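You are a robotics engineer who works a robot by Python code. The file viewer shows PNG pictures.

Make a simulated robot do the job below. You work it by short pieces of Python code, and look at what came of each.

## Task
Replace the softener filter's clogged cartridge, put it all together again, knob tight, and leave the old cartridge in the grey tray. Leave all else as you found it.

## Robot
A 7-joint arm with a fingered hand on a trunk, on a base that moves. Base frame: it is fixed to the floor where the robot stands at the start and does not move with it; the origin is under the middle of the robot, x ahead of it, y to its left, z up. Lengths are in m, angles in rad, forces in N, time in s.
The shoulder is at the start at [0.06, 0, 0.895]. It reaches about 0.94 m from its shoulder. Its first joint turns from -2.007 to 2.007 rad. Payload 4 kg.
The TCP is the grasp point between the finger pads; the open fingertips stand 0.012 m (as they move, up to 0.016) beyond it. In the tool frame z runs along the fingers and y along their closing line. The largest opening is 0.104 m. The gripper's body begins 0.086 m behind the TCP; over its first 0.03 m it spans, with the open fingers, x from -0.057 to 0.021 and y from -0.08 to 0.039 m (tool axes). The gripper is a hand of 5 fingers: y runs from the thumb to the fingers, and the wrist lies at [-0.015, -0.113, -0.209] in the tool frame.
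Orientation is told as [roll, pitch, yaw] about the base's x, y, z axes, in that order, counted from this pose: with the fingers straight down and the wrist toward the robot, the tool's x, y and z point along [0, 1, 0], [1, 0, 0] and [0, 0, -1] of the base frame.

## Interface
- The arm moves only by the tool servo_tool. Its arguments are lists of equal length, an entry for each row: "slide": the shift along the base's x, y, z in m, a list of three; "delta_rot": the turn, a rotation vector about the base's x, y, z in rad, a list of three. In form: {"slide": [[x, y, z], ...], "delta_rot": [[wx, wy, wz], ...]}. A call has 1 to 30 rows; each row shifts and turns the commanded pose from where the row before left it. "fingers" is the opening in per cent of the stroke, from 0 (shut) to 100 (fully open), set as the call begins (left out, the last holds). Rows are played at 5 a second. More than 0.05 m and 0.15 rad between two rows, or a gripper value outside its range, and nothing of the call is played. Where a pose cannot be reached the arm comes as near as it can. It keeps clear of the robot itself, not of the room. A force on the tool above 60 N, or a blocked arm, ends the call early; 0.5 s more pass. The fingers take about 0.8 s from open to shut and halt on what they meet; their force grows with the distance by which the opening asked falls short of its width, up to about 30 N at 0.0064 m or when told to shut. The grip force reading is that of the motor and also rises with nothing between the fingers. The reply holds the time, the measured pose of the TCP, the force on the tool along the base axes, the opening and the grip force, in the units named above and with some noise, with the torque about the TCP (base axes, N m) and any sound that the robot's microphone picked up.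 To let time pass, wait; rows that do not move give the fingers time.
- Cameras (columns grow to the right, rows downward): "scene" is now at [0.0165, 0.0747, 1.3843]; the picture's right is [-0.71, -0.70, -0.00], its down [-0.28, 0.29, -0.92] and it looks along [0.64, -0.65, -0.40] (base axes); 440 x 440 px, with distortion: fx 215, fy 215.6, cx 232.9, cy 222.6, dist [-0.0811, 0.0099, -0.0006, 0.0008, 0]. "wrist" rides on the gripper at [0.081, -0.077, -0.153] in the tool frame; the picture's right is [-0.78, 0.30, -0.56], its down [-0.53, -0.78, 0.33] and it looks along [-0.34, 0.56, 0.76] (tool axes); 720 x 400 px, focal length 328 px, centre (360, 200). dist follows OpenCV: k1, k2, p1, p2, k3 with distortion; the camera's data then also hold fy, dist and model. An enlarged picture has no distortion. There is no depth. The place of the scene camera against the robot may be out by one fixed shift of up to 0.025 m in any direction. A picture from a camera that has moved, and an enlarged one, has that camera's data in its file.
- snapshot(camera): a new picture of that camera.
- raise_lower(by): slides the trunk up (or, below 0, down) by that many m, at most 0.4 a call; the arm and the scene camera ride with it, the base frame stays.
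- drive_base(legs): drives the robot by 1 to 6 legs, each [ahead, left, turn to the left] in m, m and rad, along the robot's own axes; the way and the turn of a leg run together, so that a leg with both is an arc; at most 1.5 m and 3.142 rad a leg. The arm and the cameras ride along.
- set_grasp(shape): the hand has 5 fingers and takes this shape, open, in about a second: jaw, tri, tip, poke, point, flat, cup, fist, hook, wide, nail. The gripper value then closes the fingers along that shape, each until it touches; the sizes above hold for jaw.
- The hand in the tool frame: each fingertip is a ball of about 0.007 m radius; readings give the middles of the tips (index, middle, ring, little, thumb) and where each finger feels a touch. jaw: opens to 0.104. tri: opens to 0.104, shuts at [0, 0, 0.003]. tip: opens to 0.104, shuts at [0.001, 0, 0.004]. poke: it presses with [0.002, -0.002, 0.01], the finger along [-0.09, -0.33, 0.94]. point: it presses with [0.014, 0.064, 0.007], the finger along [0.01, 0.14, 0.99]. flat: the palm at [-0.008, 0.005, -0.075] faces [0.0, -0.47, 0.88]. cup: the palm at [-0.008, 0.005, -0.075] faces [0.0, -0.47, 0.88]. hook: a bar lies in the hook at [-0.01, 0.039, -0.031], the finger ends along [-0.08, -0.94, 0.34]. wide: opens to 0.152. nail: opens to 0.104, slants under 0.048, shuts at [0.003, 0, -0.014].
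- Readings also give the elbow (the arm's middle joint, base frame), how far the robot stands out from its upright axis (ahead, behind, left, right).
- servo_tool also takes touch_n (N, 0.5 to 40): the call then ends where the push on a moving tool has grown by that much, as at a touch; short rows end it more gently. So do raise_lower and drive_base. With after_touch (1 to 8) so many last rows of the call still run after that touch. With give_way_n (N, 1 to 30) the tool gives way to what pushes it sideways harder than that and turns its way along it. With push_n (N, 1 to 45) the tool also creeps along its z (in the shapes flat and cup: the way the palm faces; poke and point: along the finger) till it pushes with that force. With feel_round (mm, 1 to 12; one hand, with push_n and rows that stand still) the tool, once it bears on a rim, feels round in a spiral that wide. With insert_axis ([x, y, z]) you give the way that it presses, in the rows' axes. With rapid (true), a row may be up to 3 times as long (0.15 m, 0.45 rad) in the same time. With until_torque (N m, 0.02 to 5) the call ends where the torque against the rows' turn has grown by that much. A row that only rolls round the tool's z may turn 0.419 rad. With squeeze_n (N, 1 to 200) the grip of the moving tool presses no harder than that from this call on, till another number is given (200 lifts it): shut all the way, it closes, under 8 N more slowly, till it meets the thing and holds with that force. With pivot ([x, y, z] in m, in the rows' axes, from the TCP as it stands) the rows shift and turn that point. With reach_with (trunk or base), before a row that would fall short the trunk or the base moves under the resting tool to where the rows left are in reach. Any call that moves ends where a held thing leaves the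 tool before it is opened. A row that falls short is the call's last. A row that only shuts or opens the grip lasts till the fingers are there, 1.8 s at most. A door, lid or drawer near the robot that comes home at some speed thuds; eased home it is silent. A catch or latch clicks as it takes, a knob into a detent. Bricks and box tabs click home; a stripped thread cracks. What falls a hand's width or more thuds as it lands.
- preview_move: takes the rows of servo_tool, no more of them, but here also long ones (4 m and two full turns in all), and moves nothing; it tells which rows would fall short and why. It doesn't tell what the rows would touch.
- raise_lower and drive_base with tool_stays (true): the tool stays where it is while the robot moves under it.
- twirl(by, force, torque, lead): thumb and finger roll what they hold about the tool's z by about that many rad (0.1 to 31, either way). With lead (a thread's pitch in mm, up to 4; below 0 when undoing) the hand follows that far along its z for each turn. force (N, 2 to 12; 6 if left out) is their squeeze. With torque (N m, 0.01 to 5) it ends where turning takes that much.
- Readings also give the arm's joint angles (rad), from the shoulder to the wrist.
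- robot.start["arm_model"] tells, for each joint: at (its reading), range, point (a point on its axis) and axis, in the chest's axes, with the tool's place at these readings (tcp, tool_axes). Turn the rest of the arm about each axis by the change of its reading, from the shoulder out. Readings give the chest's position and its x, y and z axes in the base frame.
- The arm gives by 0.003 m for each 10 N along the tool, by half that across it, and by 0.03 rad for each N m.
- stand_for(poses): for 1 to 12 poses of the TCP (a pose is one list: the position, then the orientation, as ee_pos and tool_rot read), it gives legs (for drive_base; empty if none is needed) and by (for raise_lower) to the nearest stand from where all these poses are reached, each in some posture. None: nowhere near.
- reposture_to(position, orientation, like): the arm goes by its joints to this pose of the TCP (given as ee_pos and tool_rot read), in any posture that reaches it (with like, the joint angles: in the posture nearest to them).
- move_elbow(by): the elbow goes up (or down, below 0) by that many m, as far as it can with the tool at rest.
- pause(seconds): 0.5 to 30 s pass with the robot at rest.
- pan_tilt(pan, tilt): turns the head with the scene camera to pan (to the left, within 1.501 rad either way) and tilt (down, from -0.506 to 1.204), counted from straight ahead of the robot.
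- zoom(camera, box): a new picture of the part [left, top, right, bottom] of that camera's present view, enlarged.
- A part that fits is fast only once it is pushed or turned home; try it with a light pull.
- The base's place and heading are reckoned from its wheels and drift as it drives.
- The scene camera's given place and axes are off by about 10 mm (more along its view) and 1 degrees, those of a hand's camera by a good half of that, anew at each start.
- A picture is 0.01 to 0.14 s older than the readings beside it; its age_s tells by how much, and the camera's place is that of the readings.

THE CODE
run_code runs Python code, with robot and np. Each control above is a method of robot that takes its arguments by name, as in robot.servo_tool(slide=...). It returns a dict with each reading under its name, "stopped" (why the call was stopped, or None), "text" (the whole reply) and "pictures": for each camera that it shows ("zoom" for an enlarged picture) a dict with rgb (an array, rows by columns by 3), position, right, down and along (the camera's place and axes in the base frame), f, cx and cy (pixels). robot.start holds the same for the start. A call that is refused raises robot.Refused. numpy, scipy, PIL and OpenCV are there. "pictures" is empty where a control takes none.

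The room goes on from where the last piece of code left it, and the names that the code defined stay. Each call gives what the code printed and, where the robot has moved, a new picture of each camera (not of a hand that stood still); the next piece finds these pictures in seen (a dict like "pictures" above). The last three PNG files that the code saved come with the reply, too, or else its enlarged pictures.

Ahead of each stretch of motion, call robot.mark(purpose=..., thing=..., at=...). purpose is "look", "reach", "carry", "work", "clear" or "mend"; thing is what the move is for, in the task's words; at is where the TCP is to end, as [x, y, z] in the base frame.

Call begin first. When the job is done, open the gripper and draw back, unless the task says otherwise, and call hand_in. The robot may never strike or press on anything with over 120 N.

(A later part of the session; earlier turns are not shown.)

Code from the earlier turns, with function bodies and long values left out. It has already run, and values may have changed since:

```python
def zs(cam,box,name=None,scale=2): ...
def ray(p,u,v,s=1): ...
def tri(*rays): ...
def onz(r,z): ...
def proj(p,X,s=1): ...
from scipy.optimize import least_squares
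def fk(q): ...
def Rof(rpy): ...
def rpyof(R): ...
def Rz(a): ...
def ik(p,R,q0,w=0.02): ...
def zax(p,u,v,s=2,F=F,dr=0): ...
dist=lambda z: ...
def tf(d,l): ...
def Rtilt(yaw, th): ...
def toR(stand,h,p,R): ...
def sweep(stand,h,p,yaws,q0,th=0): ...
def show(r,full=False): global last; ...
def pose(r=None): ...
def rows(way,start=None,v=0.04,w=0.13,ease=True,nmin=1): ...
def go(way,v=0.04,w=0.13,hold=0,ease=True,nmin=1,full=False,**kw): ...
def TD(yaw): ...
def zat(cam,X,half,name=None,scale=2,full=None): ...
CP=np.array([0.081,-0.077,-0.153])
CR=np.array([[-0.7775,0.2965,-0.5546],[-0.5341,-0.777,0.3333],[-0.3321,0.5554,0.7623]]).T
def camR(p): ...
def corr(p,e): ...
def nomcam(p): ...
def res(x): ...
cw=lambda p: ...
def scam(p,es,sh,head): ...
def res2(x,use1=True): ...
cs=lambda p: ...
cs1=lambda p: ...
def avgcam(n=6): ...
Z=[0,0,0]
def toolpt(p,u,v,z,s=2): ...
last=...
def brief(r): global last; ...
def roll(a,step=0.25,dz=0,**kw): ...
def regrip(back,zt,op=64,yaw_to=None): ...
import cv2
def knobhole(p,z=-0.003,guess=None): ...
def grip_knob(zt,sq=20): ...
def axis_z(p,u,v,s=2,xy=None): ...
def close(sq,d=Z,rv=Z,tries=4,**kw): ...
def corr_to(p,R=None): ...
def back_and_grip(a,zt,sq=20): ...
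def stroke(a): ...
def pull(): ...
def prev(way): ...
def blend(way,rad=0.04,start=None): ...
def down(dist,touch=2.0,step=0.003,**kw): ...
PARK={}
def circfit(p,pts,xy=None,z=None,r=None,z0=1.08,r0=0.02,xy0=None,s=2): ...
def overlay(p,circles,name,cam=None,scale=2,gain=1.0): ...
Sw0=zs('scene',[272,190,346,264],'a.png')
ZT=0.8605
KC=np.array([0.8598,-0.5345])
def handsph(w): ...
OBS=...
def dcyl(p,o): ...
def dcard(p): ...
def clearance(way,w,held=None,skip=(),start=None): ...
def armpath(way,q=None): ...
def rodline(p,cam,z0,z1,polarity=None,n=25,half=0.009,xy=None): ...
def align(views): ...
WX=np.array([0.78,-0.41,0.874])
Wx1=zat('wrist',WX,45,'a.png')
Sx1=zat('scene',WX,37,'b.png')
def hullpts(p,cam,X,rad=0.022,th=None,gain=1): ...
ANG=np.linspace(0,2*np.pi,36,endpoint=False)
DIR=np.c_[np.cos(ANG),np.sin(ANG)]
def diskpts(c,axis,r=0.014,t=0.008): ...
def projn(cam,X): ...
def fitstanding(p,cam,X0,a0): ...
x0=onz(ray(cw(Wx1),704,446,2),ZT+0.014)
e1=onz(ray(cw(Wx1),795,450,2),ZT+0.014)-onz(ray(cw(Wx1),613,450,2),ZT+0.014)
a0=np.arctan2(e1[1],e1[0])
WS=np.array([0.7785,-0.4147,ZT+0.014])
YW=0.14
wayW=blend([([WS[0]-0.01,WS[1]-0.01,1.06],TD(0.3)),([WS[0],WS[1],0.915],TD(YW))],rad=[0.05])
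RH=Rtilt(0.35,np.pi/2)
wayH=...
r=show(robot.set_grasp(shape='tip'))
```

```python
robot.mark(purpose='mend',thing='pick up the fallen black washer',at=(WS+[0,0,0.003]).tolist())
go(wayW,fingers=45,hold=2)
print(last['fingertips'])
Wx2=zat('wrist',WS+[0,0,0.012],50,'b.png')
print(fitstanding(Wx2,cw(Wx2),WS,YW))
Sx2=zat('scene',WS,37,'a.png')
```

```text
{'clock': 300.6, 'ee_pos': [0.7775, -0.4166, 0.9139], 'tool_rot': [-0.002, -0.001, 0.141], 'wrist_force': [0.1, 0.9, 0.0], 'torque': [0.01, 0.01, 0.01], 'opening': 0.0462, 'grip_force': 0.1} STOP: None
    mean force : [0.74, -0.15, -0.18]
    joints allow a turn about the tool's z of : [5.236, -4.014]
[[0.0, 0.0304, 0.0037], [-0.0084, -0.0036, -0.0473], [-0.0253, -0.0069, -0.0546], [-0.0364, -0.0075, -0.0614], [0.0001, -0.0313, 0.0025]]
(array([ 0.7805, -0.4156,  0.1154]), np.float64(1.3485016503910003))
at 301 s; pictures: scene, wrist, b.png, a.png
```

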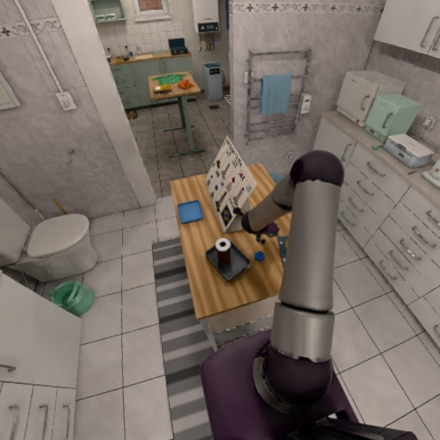

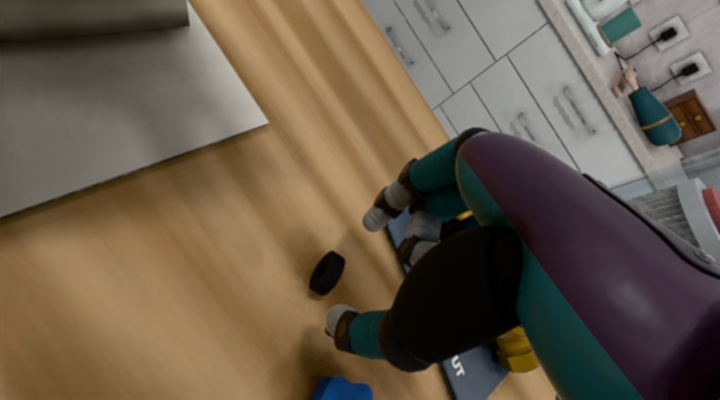

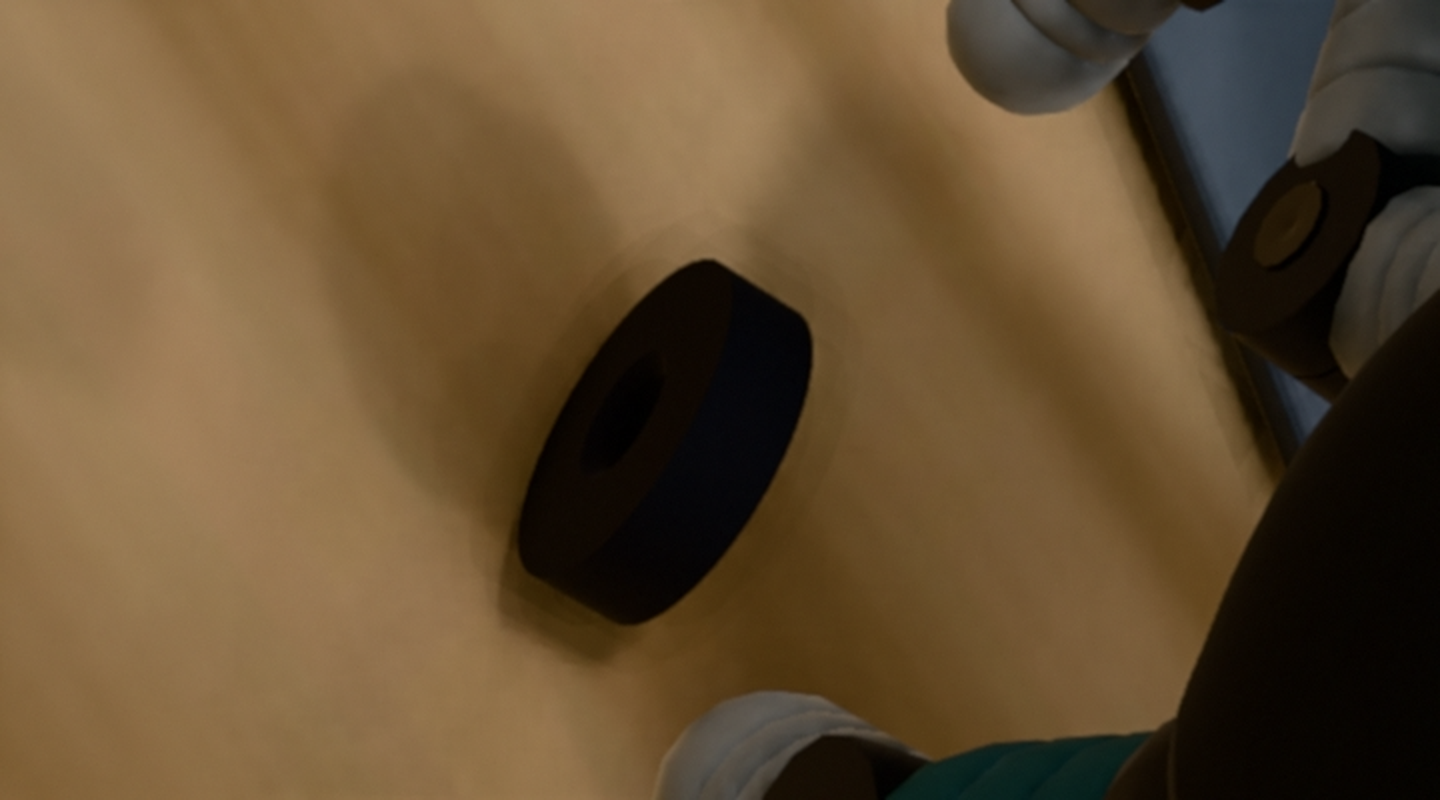

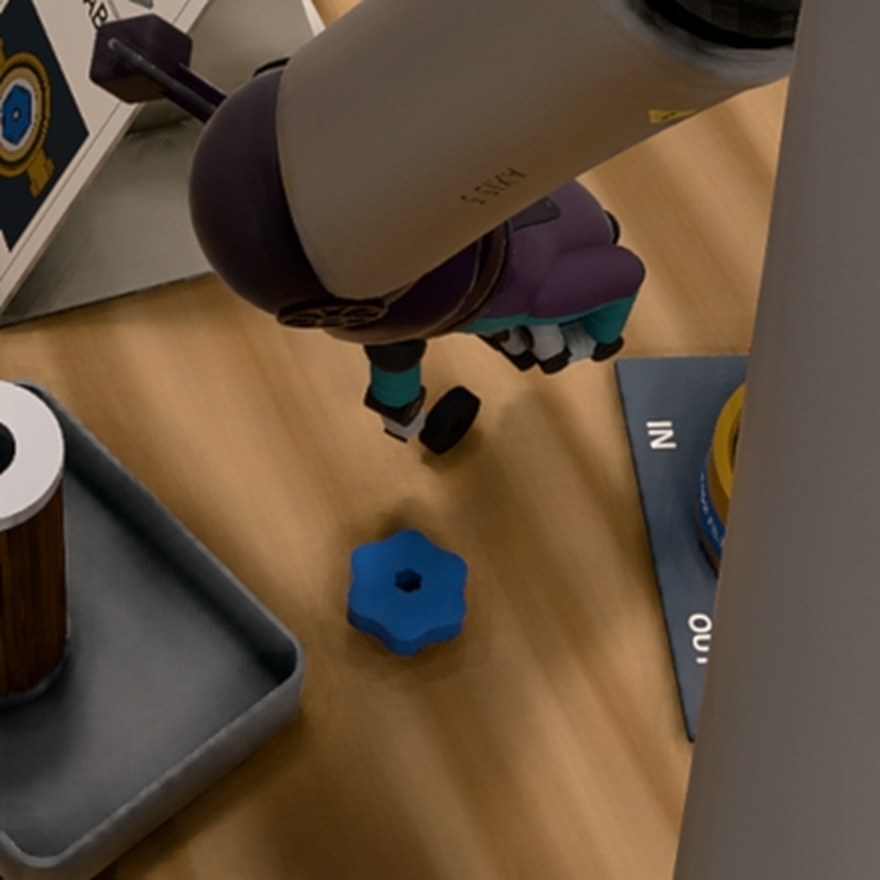

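```python
WS=np.array([0.780,-0.4155,ZT+0.014]);YW=0.12
go([(WS+[0,0,0.0032],TD(YW))],v=0.012,hold=2)
Wx3=zat('wrist',WS,50,'b.png')
fx,er=fitstanding(Wx3,cw(Wx3),WS,YW);print(fx,er)
def tool_of(p):
    R=camR(p)@CR.T;return p['position']-R@CP,R
Pc,Rc2=tool_of(Wx3);print('in tool',Rc2.T@(np.r_[fx[:2],ZT+0.014]-Pc),last['fingertips'])
overlay(Wx3,[(np.r_[fx[:2],ZT+0.014]+s_*0.004*np.array([-np.sin(fx[2]),np.cos(fx[2]),0]),0.014,(0,255,0),np.array([[np.cos(fx[2]),np.sin(fx[2]),0],[0,0,1],[0,0,0]]).T) for s_ in (-1,1)],'a.png',cam=cw(Wx3))
```

```text
{'clock': 302.8, 'ee_pos': [0.7806, -0.4159, 0.878], 'tool_rot': [0.004, -0.001, 0.119], 'wrist_force': [0.0, 0.2, 0.0], 'torque': [0.02, -0.02, 0.01], 'opening': 0.0462, 'grip_force': 0.0} STOP: None
    mean force : [-0.33, 0.1, -0.1]
    joints allow a turn about the tool's z of : [5.236, -4.014]
[ 0.7792 -0.4146  0.1225] 1.900990364562091
in tool [ 0.0001 -0.0013  0.0033] [[0.0, 0.0304, 0.0037], [-0.0084, -0.0036, -0.0473], [-0.0253, -0.0069, -0.0546], [-0.0364, -0.0075, -0.0614], [0.0001, -0.0313, 0.0025]]
at 303 s; pictures: scene, wrist, b.png, a.png
```

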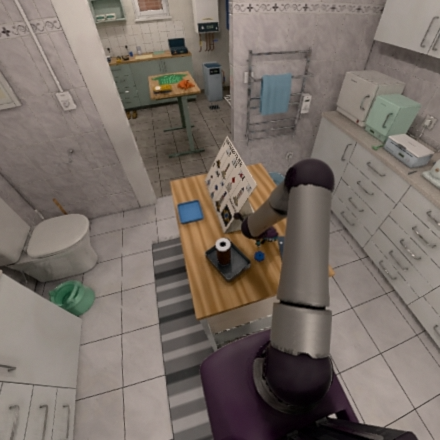

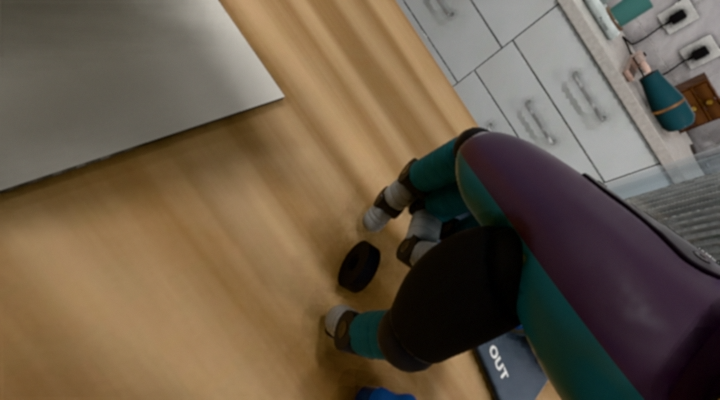

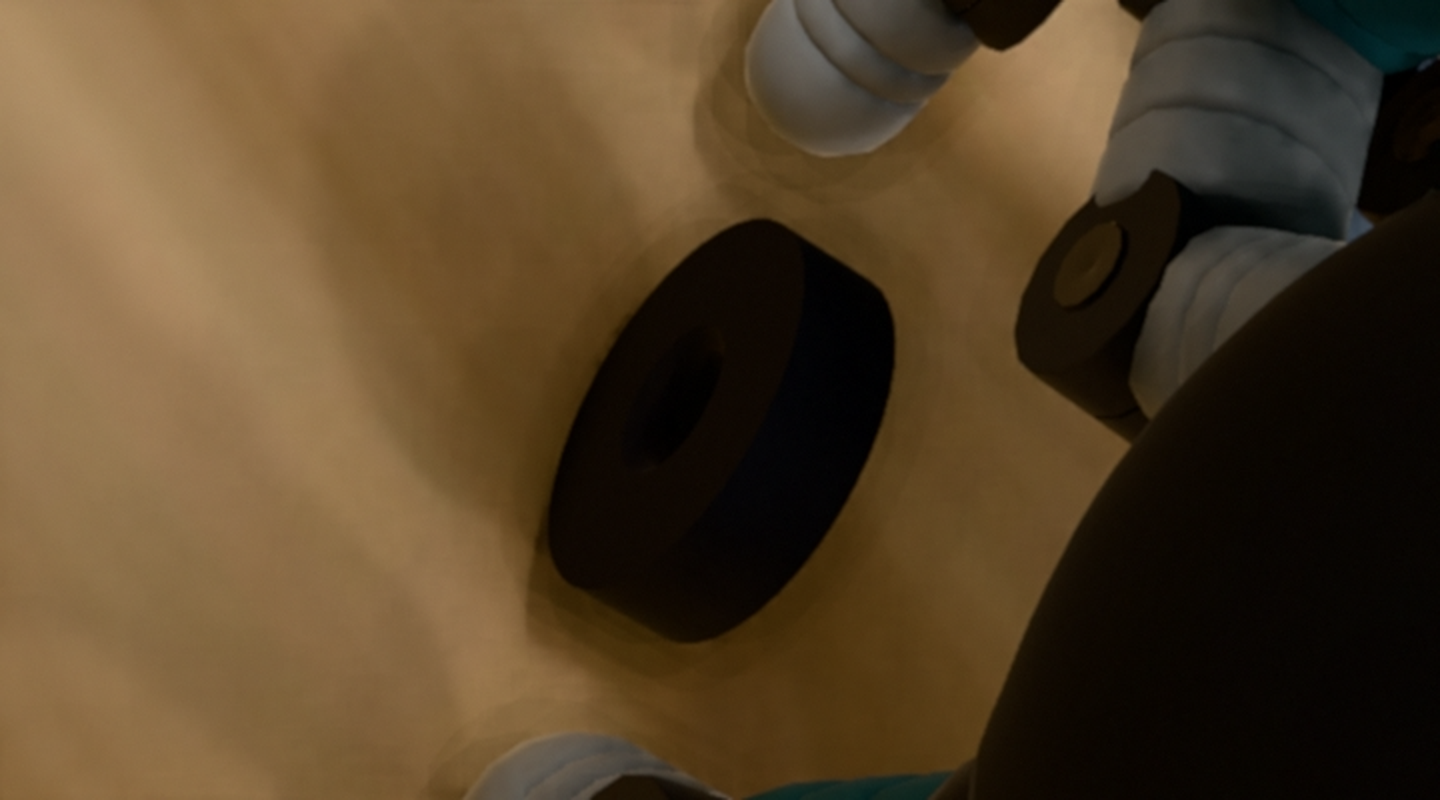

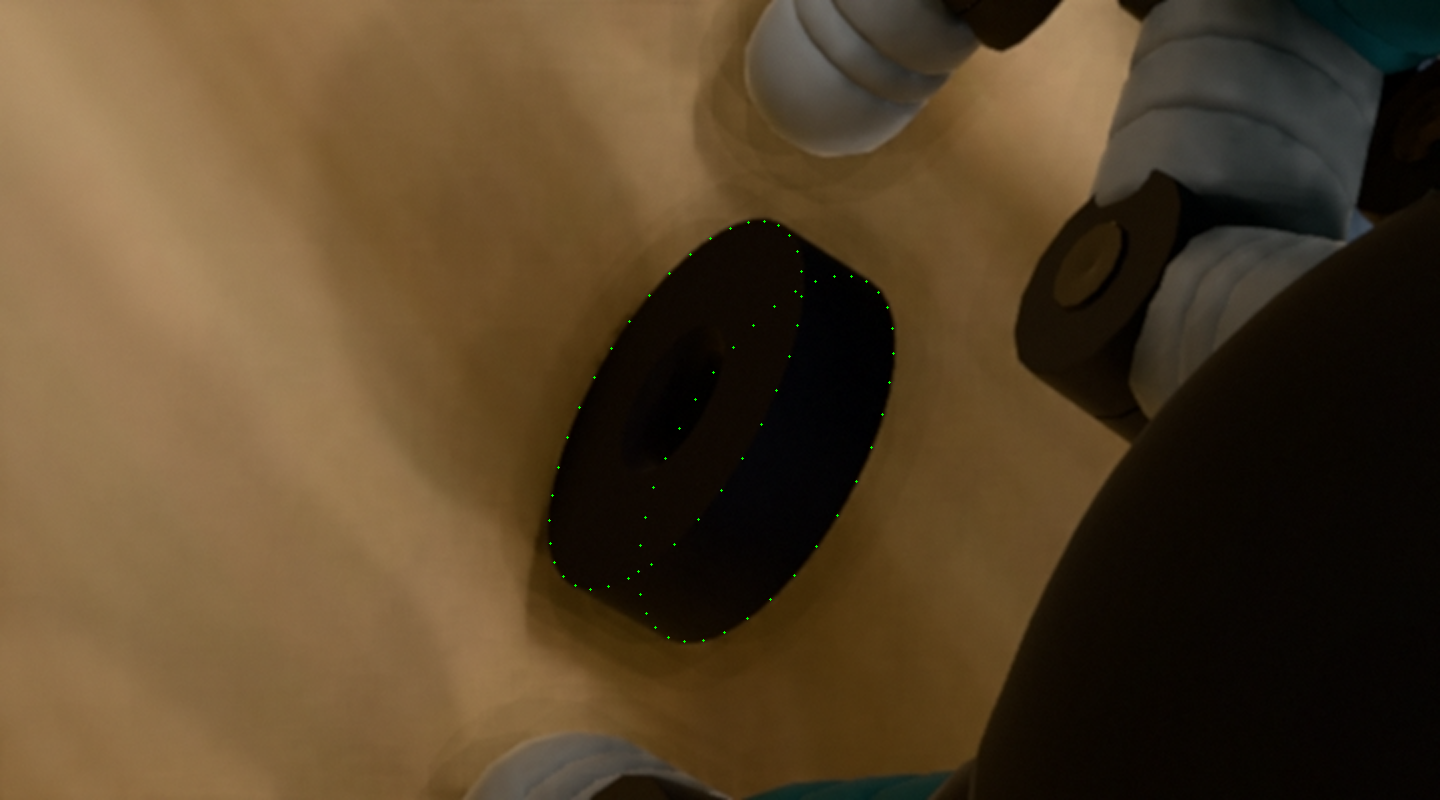

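```python
r=close(7.5)
Wx4=zat('wrist',pose()[0]-[0,0,0.003],50,'a.png')
t=r.get('touch')
if t and t[0] is not None and t[4] is not None and r['opening']>0.018:
    r=brief(robot.servo_tool(slide=[[0,0,0.004],[0,0,0.008],[0,0,0.008],Z,Z],delta_rot=[Z]*5));print(r.get('touch'),r['fingertips'])
Wx5=zat('wrist',pose()[0]-[0,0,0.003],50,'b.png')
```

```text
305.2 [0.7804, -0.4159, 0.8781] [0.004, -0.001, 0.119] F [0.3, -0.1, 0.0] [0.21, -0.06, 0.0] T [0.0, 0.02, -0.01] op 0.0217 7.2 None {}
   touch [[-0.0002, 0.0123, 0.0041], None, None, None, [-0.0008, -0.0143, 0.0037]] tips [[-0.0004, 0.0175, 0.0045], [-0.008, -0.0026, -0.0582], [0.0001, -0.0197, 0.003]]
306.3 [0.7796, -0.4143, 0.897] [0.004, -0.001, 0.119] F [0.1, -0.3, 0.1] [-0.53, 0.0, 0.5] T [0.0, 0.04, -0.02] op 0.0217 7.6 None {}
[[0.0001, 0.0134, 0.0045], None, None, None, [0.0, -0.0142, 0.0034]] [[-0.0004, 0.0175, 0.0045], [-0.0078, -0.0029, -0.0584], [-0.025, -0.0044, -0.0662], [-0.037, -0.0052, -0.0698], [0.0001, -0.0197, 0.003]]
at 306 s; pictures: scene, wrist, a.png, b.png
```

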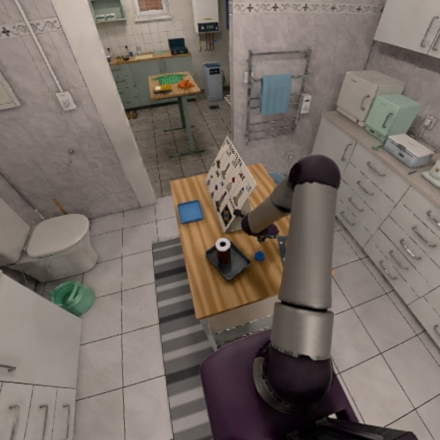

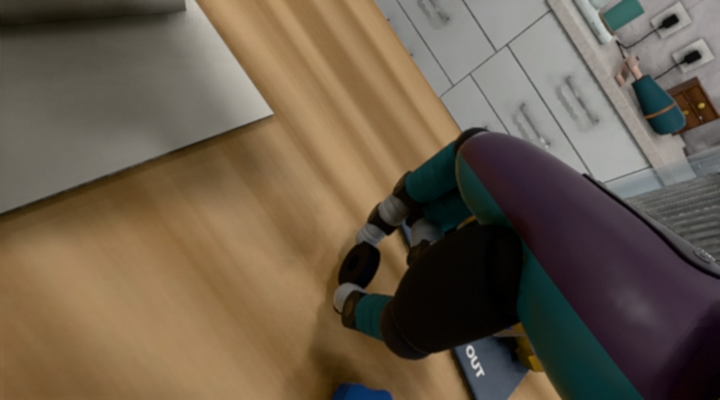

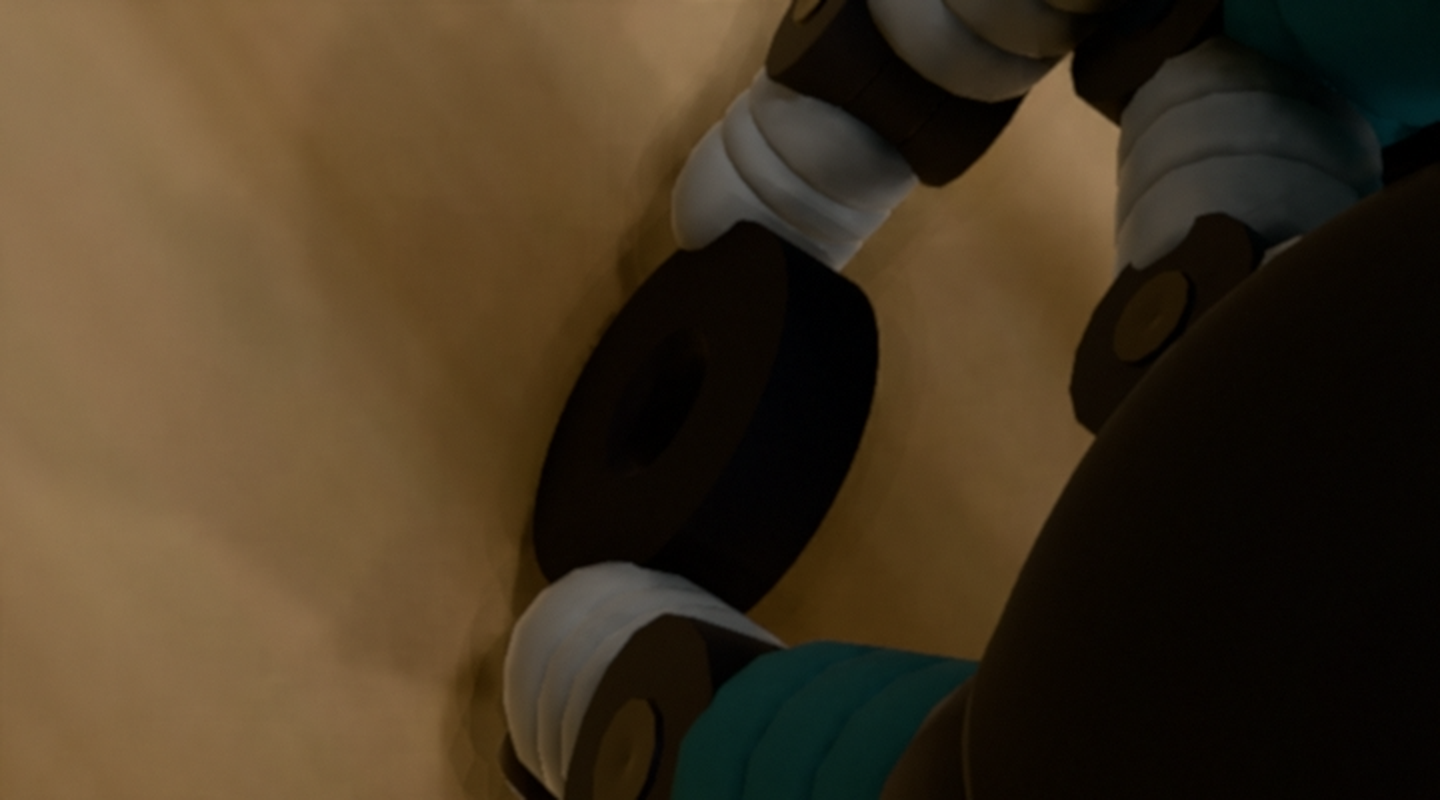

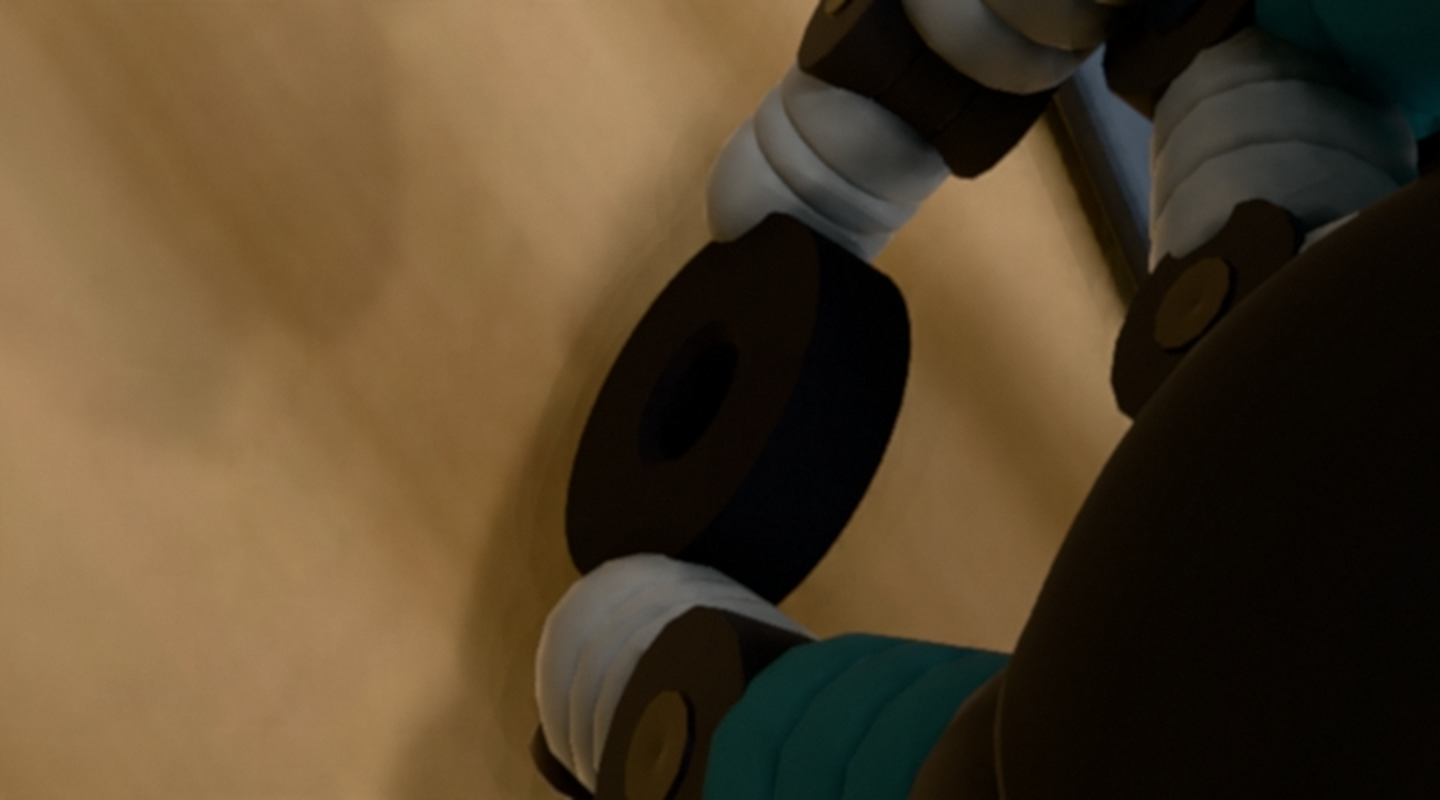

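```python
wc=np.array([0,-0.001,0.0037])
TW=np.r_[KC,1.114]-RH@wc
robot.mark(purpose='carry',thing='black washer onto the rod',at=(TW-[0,0,0.03]).tolist())
P,R=pose()
wayH=blend([([P[0],P[1],1.13],TD(YW)),([0.815,-0.48,1.19],Rtilt(0.25,0.9)),(TW+[0,0,0.055],RH),(TW,RH)],rad=[0.05,0.04,0.02])
clearance(wayH,0.028)
go(wayH,v=0.03,w=0.11,hold=2)
print(last['joint angles'],last['elbow'])
Wx6=zat('wrist',np.r_[KC,1.10],45,'b.png')
Sx6=zs('scene',[272,190,346,264],'a.png')
```

```text
{'rod': (0.009, 5, 0.99), 'base': (0.03, 6, 0.0), 'knob': (0.034, 10, 0.0), 'oldtray': (0.083, 24, 0.0), 'filter': (0.017, 16, 0.99), 'collar': (0.019, 5, 0.99), 'card': (0.072, 24, 0.0), 'table': (0.031, 5, 0.0)}
{'clock': 312.0, 'ee_pos': [0.8641, -0.539, 1.1147], 'tool_rot': [1.565, 0.004, 0.347], 'wrist_force': [-0.1, -0.1, -0.5], 'torque': [0.01, -0.02, 0.01], 'opening': 0.0219, 'grip_force': 7.1} STOP: None
    mean force : [-0.21, 0.27, -0.32]
    touch : [[0.0014, 0.0127, 0.0043], None, None, None, [0.0017, -0.0141, 0.0035]]
    joints allow a turn about the tool's z of : [3.491, -2.967]
[1.262, 1.007, 0.206, 1.869, 1.885, 1.311, -1.377] [0.7256, -0.8349, 1.4296]
at 312 s; pictures: scene, wrist, b.png, a.png
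```

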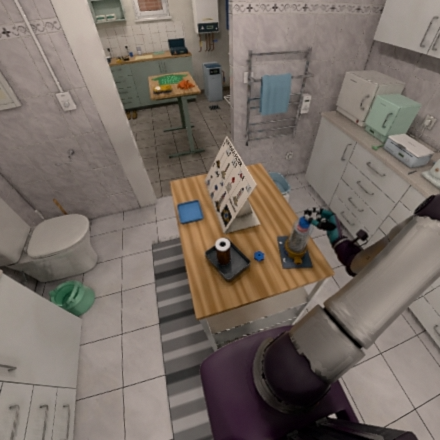

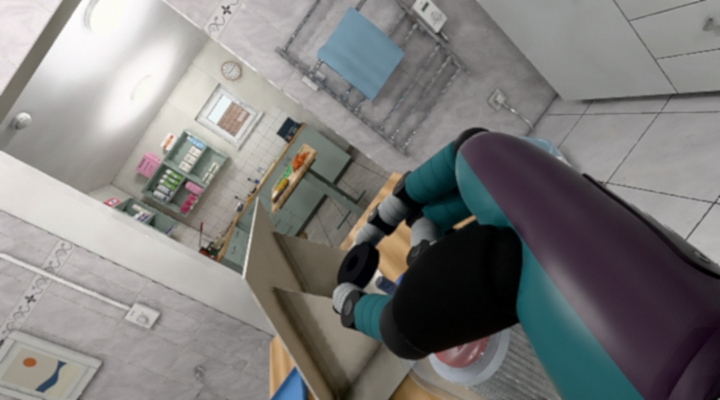

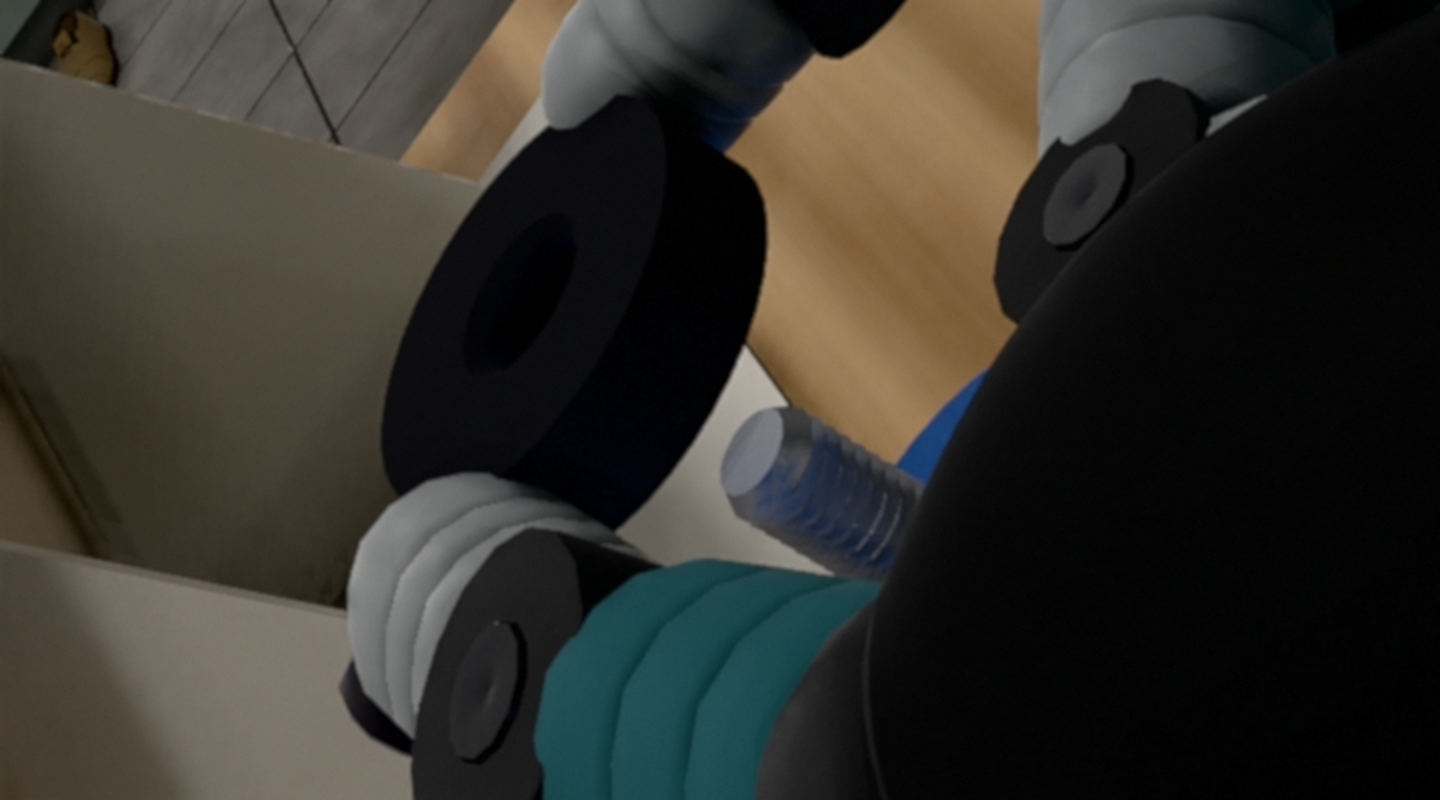

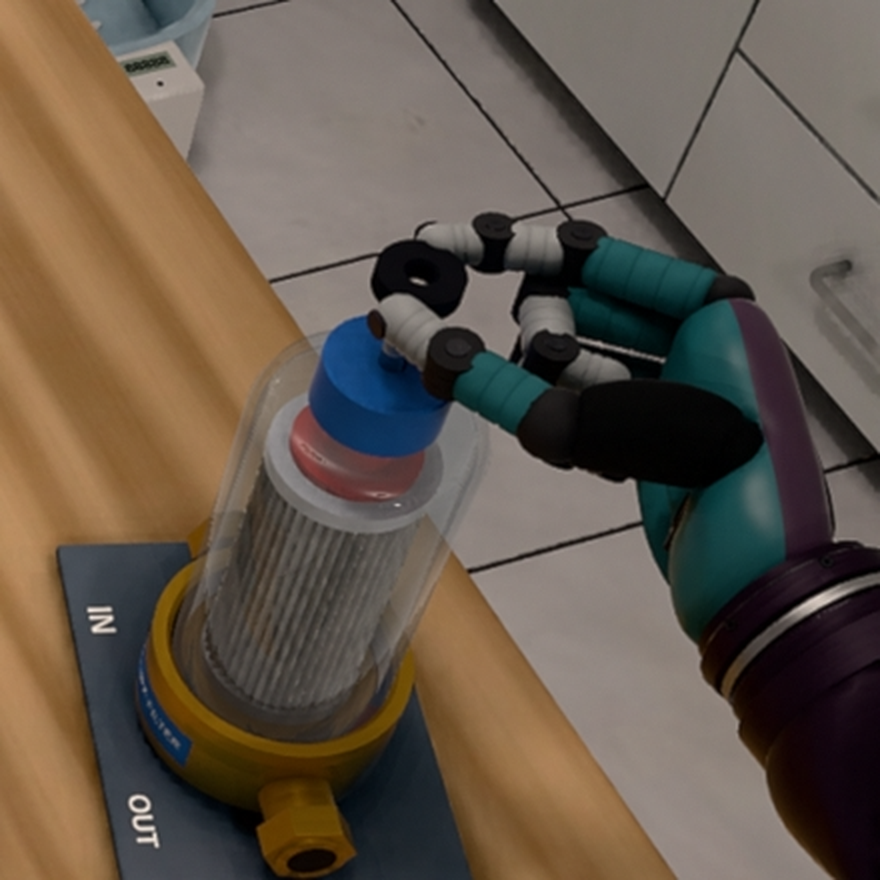

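```python
W=cw(Wx6);S=cs(Sx6);S0=cs(Sw0)
h,res=tri(ray(W,521,293,2),ray(S,422,271,2));print('hole',h,res)
t,res=tri(ray(W,753,452,2),ray(S0,407,318,2));print('tip',t,res)
print('wrist only: hole',onz(ray(W,521,293,2),1.1187),'tip',onz(ray(W,753,452,2),1.099))
print('scene only: hole',onz(ray(S,422,271,2),1.1187),'tip',onz(ray(S0,407,318,2),1.099))
print(W['position'],S['position'])
P,R=pose();print(P+R@np.array([0,-0.001,0.0037]),KC)
Wy=zat('wrist',[0.862,-0.536,1.108],45,'a.png');Sy=zs('scene',[272,190,346,264],'b.png')
```

```text
hole [ 0.8607 -0.5328  1.1175] [0.00048413446467213475, 0.0004841344646721186]
tip [ 0.8593 -0.5346  1.0985] [0.0003626291442471544, 0.00036262914424704633]
wrist only: hole [ 0.86   -0.5364  1.1187] tip [ 0.859 -0.536  1.099]
scene only: hole [ 0.8602 -0.5331  1.1187] tip [ 0.8594 -0.5346  1.099 ]
[ 0.8414 -0.7009  1.1943] [ 0.3246 -0.7973  1.6915]
[ 0.8619 -0.5359  1.1147] [ 0.8598 -0.5345]
at 312 s; pictures: a.png, b.png
```

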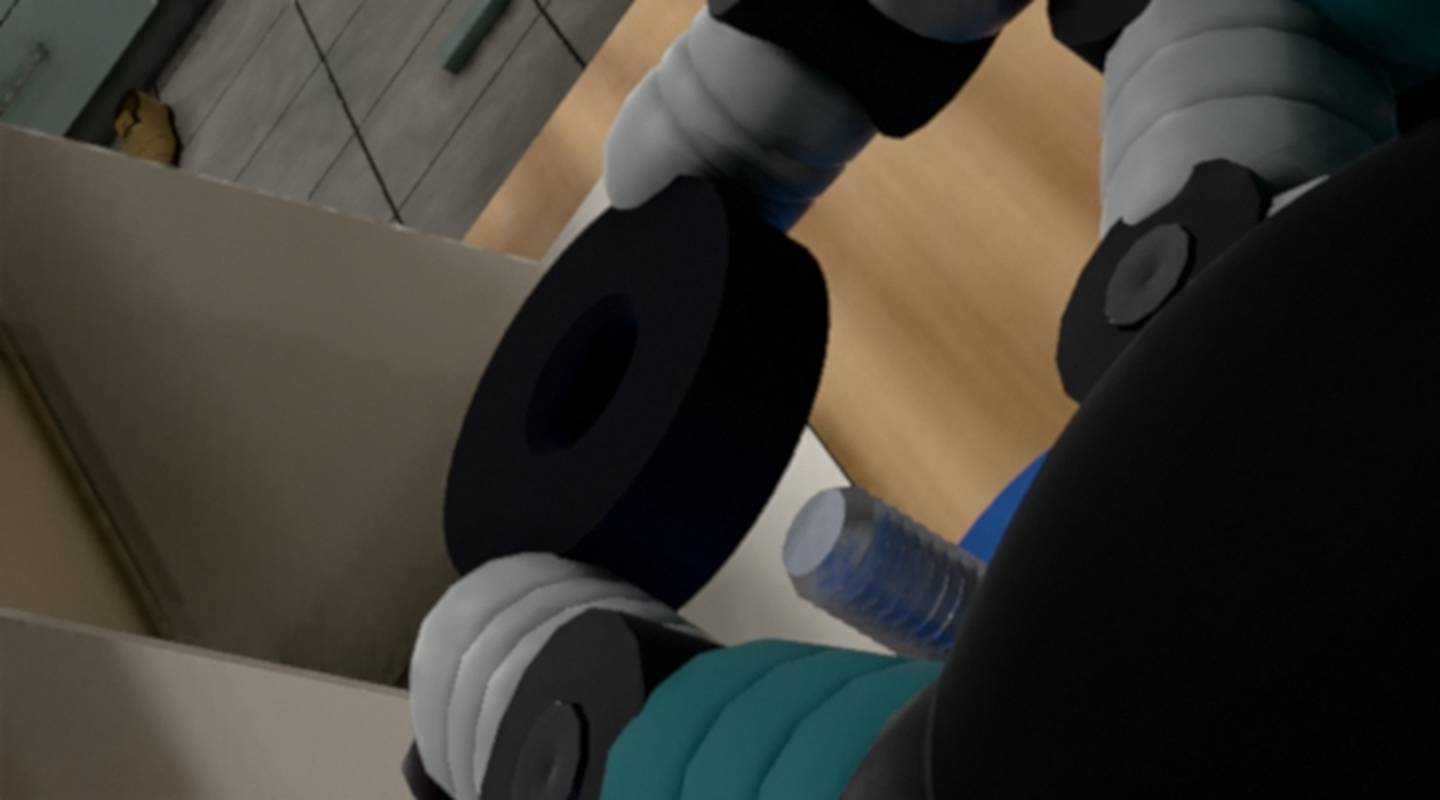

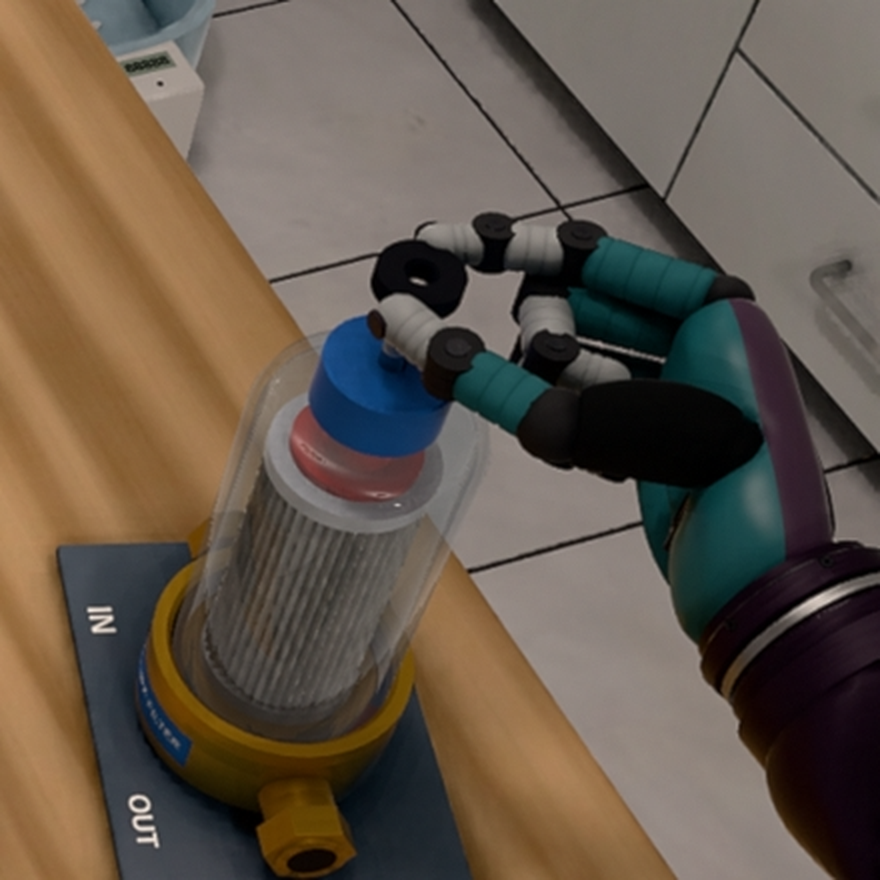

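```python
W=cw(Wy)
h,res=tri(ray(W,582,373,2),ray(cs(Sy),422,271,2));print('hole',h,res)
t,res=tri(ray(W,815,533,2),ray(S0,407,318,2));print('tip',t,res)
e=h-t;print(e)
robot.mark(purpose="carry",thing="black washer",at=[0.8625,-0.5405,1.084])
d=np.array([-e[0],-e[1],-0.007])
r=brief(robot.servo_tool(slide=[(d*0.5).tolist(),(d*0.5).tolist(),Z,Z],delta_rot=[Z]*4))
Wy=zat('wrist',[0.862,-0.536,1.104],45,'a.png');Sy=zs('scene',[272,190,346,264],'b.png')
```

```text
hole [ 0.8606 -0.5329  1.1175] [0.0004701563523747342, 0.00047015635237474955]
tip [ 0.8593 -0.5346  1.0986] [0.00038814857589512743, 0.00038814857589490576]
[0.0013 0.0018 0.019 ]
313.5 [0.8593, -0.5394, 1.1071] [1.565, 0.004, 0.347] F [0.8, 0.8, -0.4] [0.26, -0.05, 0.07] T [0.0, 0.0, 0.03] op 0.0219 7.6 None {}
at 313 s; pictures: scene, wrist, a.png, b.png
```

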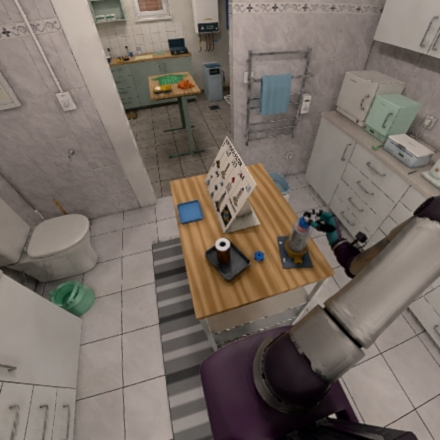

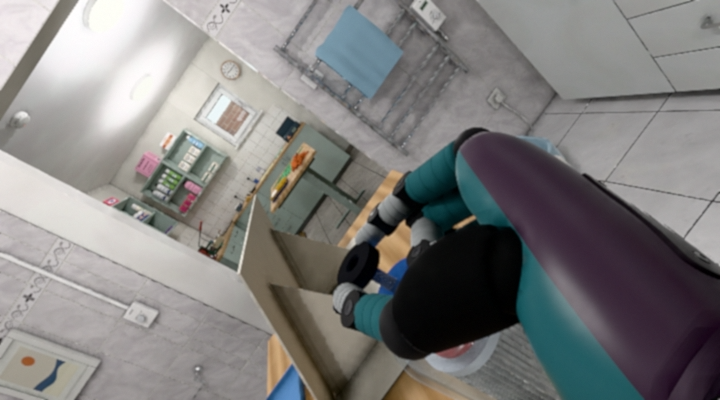

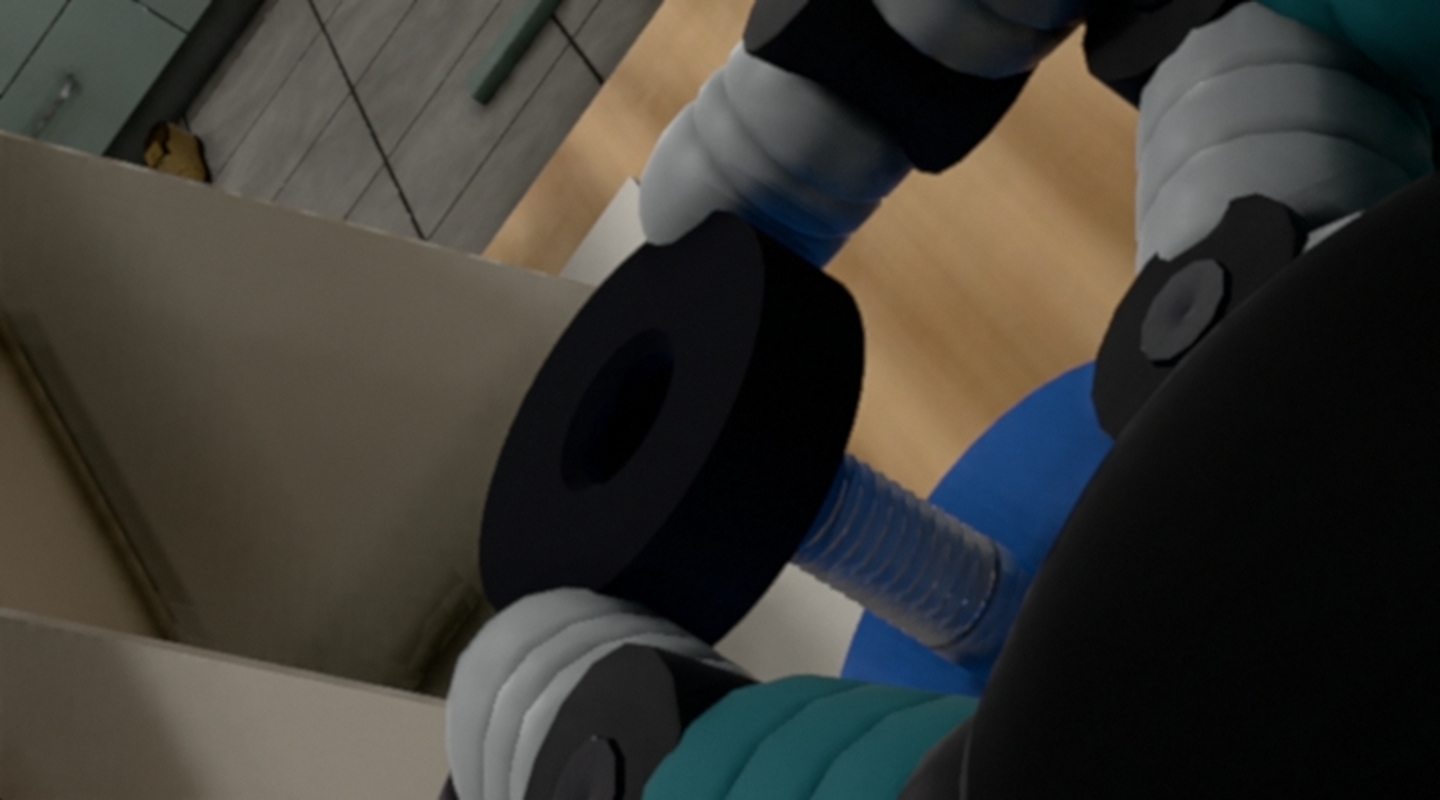

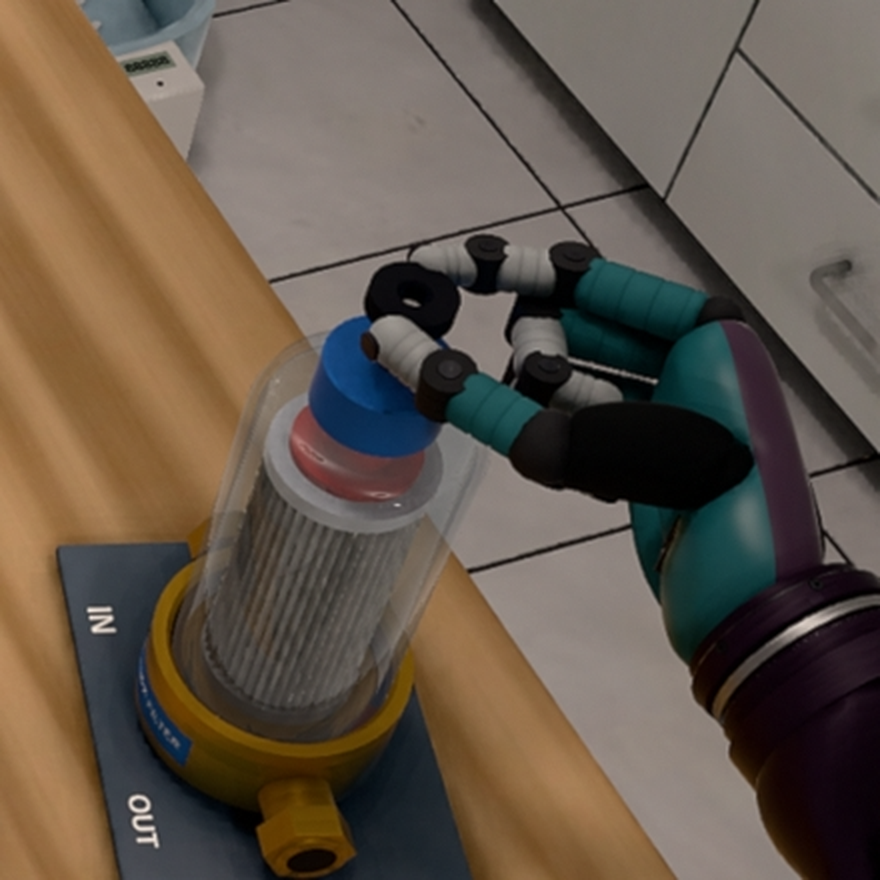

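```python
W=cw(Wy)
h,res=tri(ray(W,618,409,2),ray(cs(Sy),413,294,2));print('hole',h,res)
# rod plane in wrist view
o,d1=ray(W,821,508,2);o,d2=ray(W,975,601,2)
for d in (d1,d2):
    tt=(-0.5346-o[1])/d[1];print('rod at',o+tt*d)
o,dh=ray(W,618,409,2);print('hole at',o+dh*(-0.5346-o[1])/dh[1])
print('scene',onz(ray(cs(Sy),413,294,2),h[2]))
overlay(Wy,[((0.8593,-0.5346,z),0.004) for z in (1.0765,1.085,1.095,h[2])],'a.png',cam=W,gain=1.8)
overlay(Sy,[((0.8593,-0.5346,1.0765),0.0225),((0.8593,-0.5346,h[2]),0.0045),((0.8593,-0.5346,h[2]),0.014)],'b.png',cam=cs(Sy),gain=1.8,scale=3)
```

```text
hole [ 0.8591 -0.5336  1.1099] [0.0005564853065683626, 0.0005564853065679476]
rod at [ 0.8606 -0.5346  1.0948]
rod at [ 0.8606 -0.5346  1.0814]
hole at [ 0.8593 -0.5346  1.1108]
scene [ 0.8584 -0.534   1.1099]
at 313 s; pictures: a.png, b.png
```

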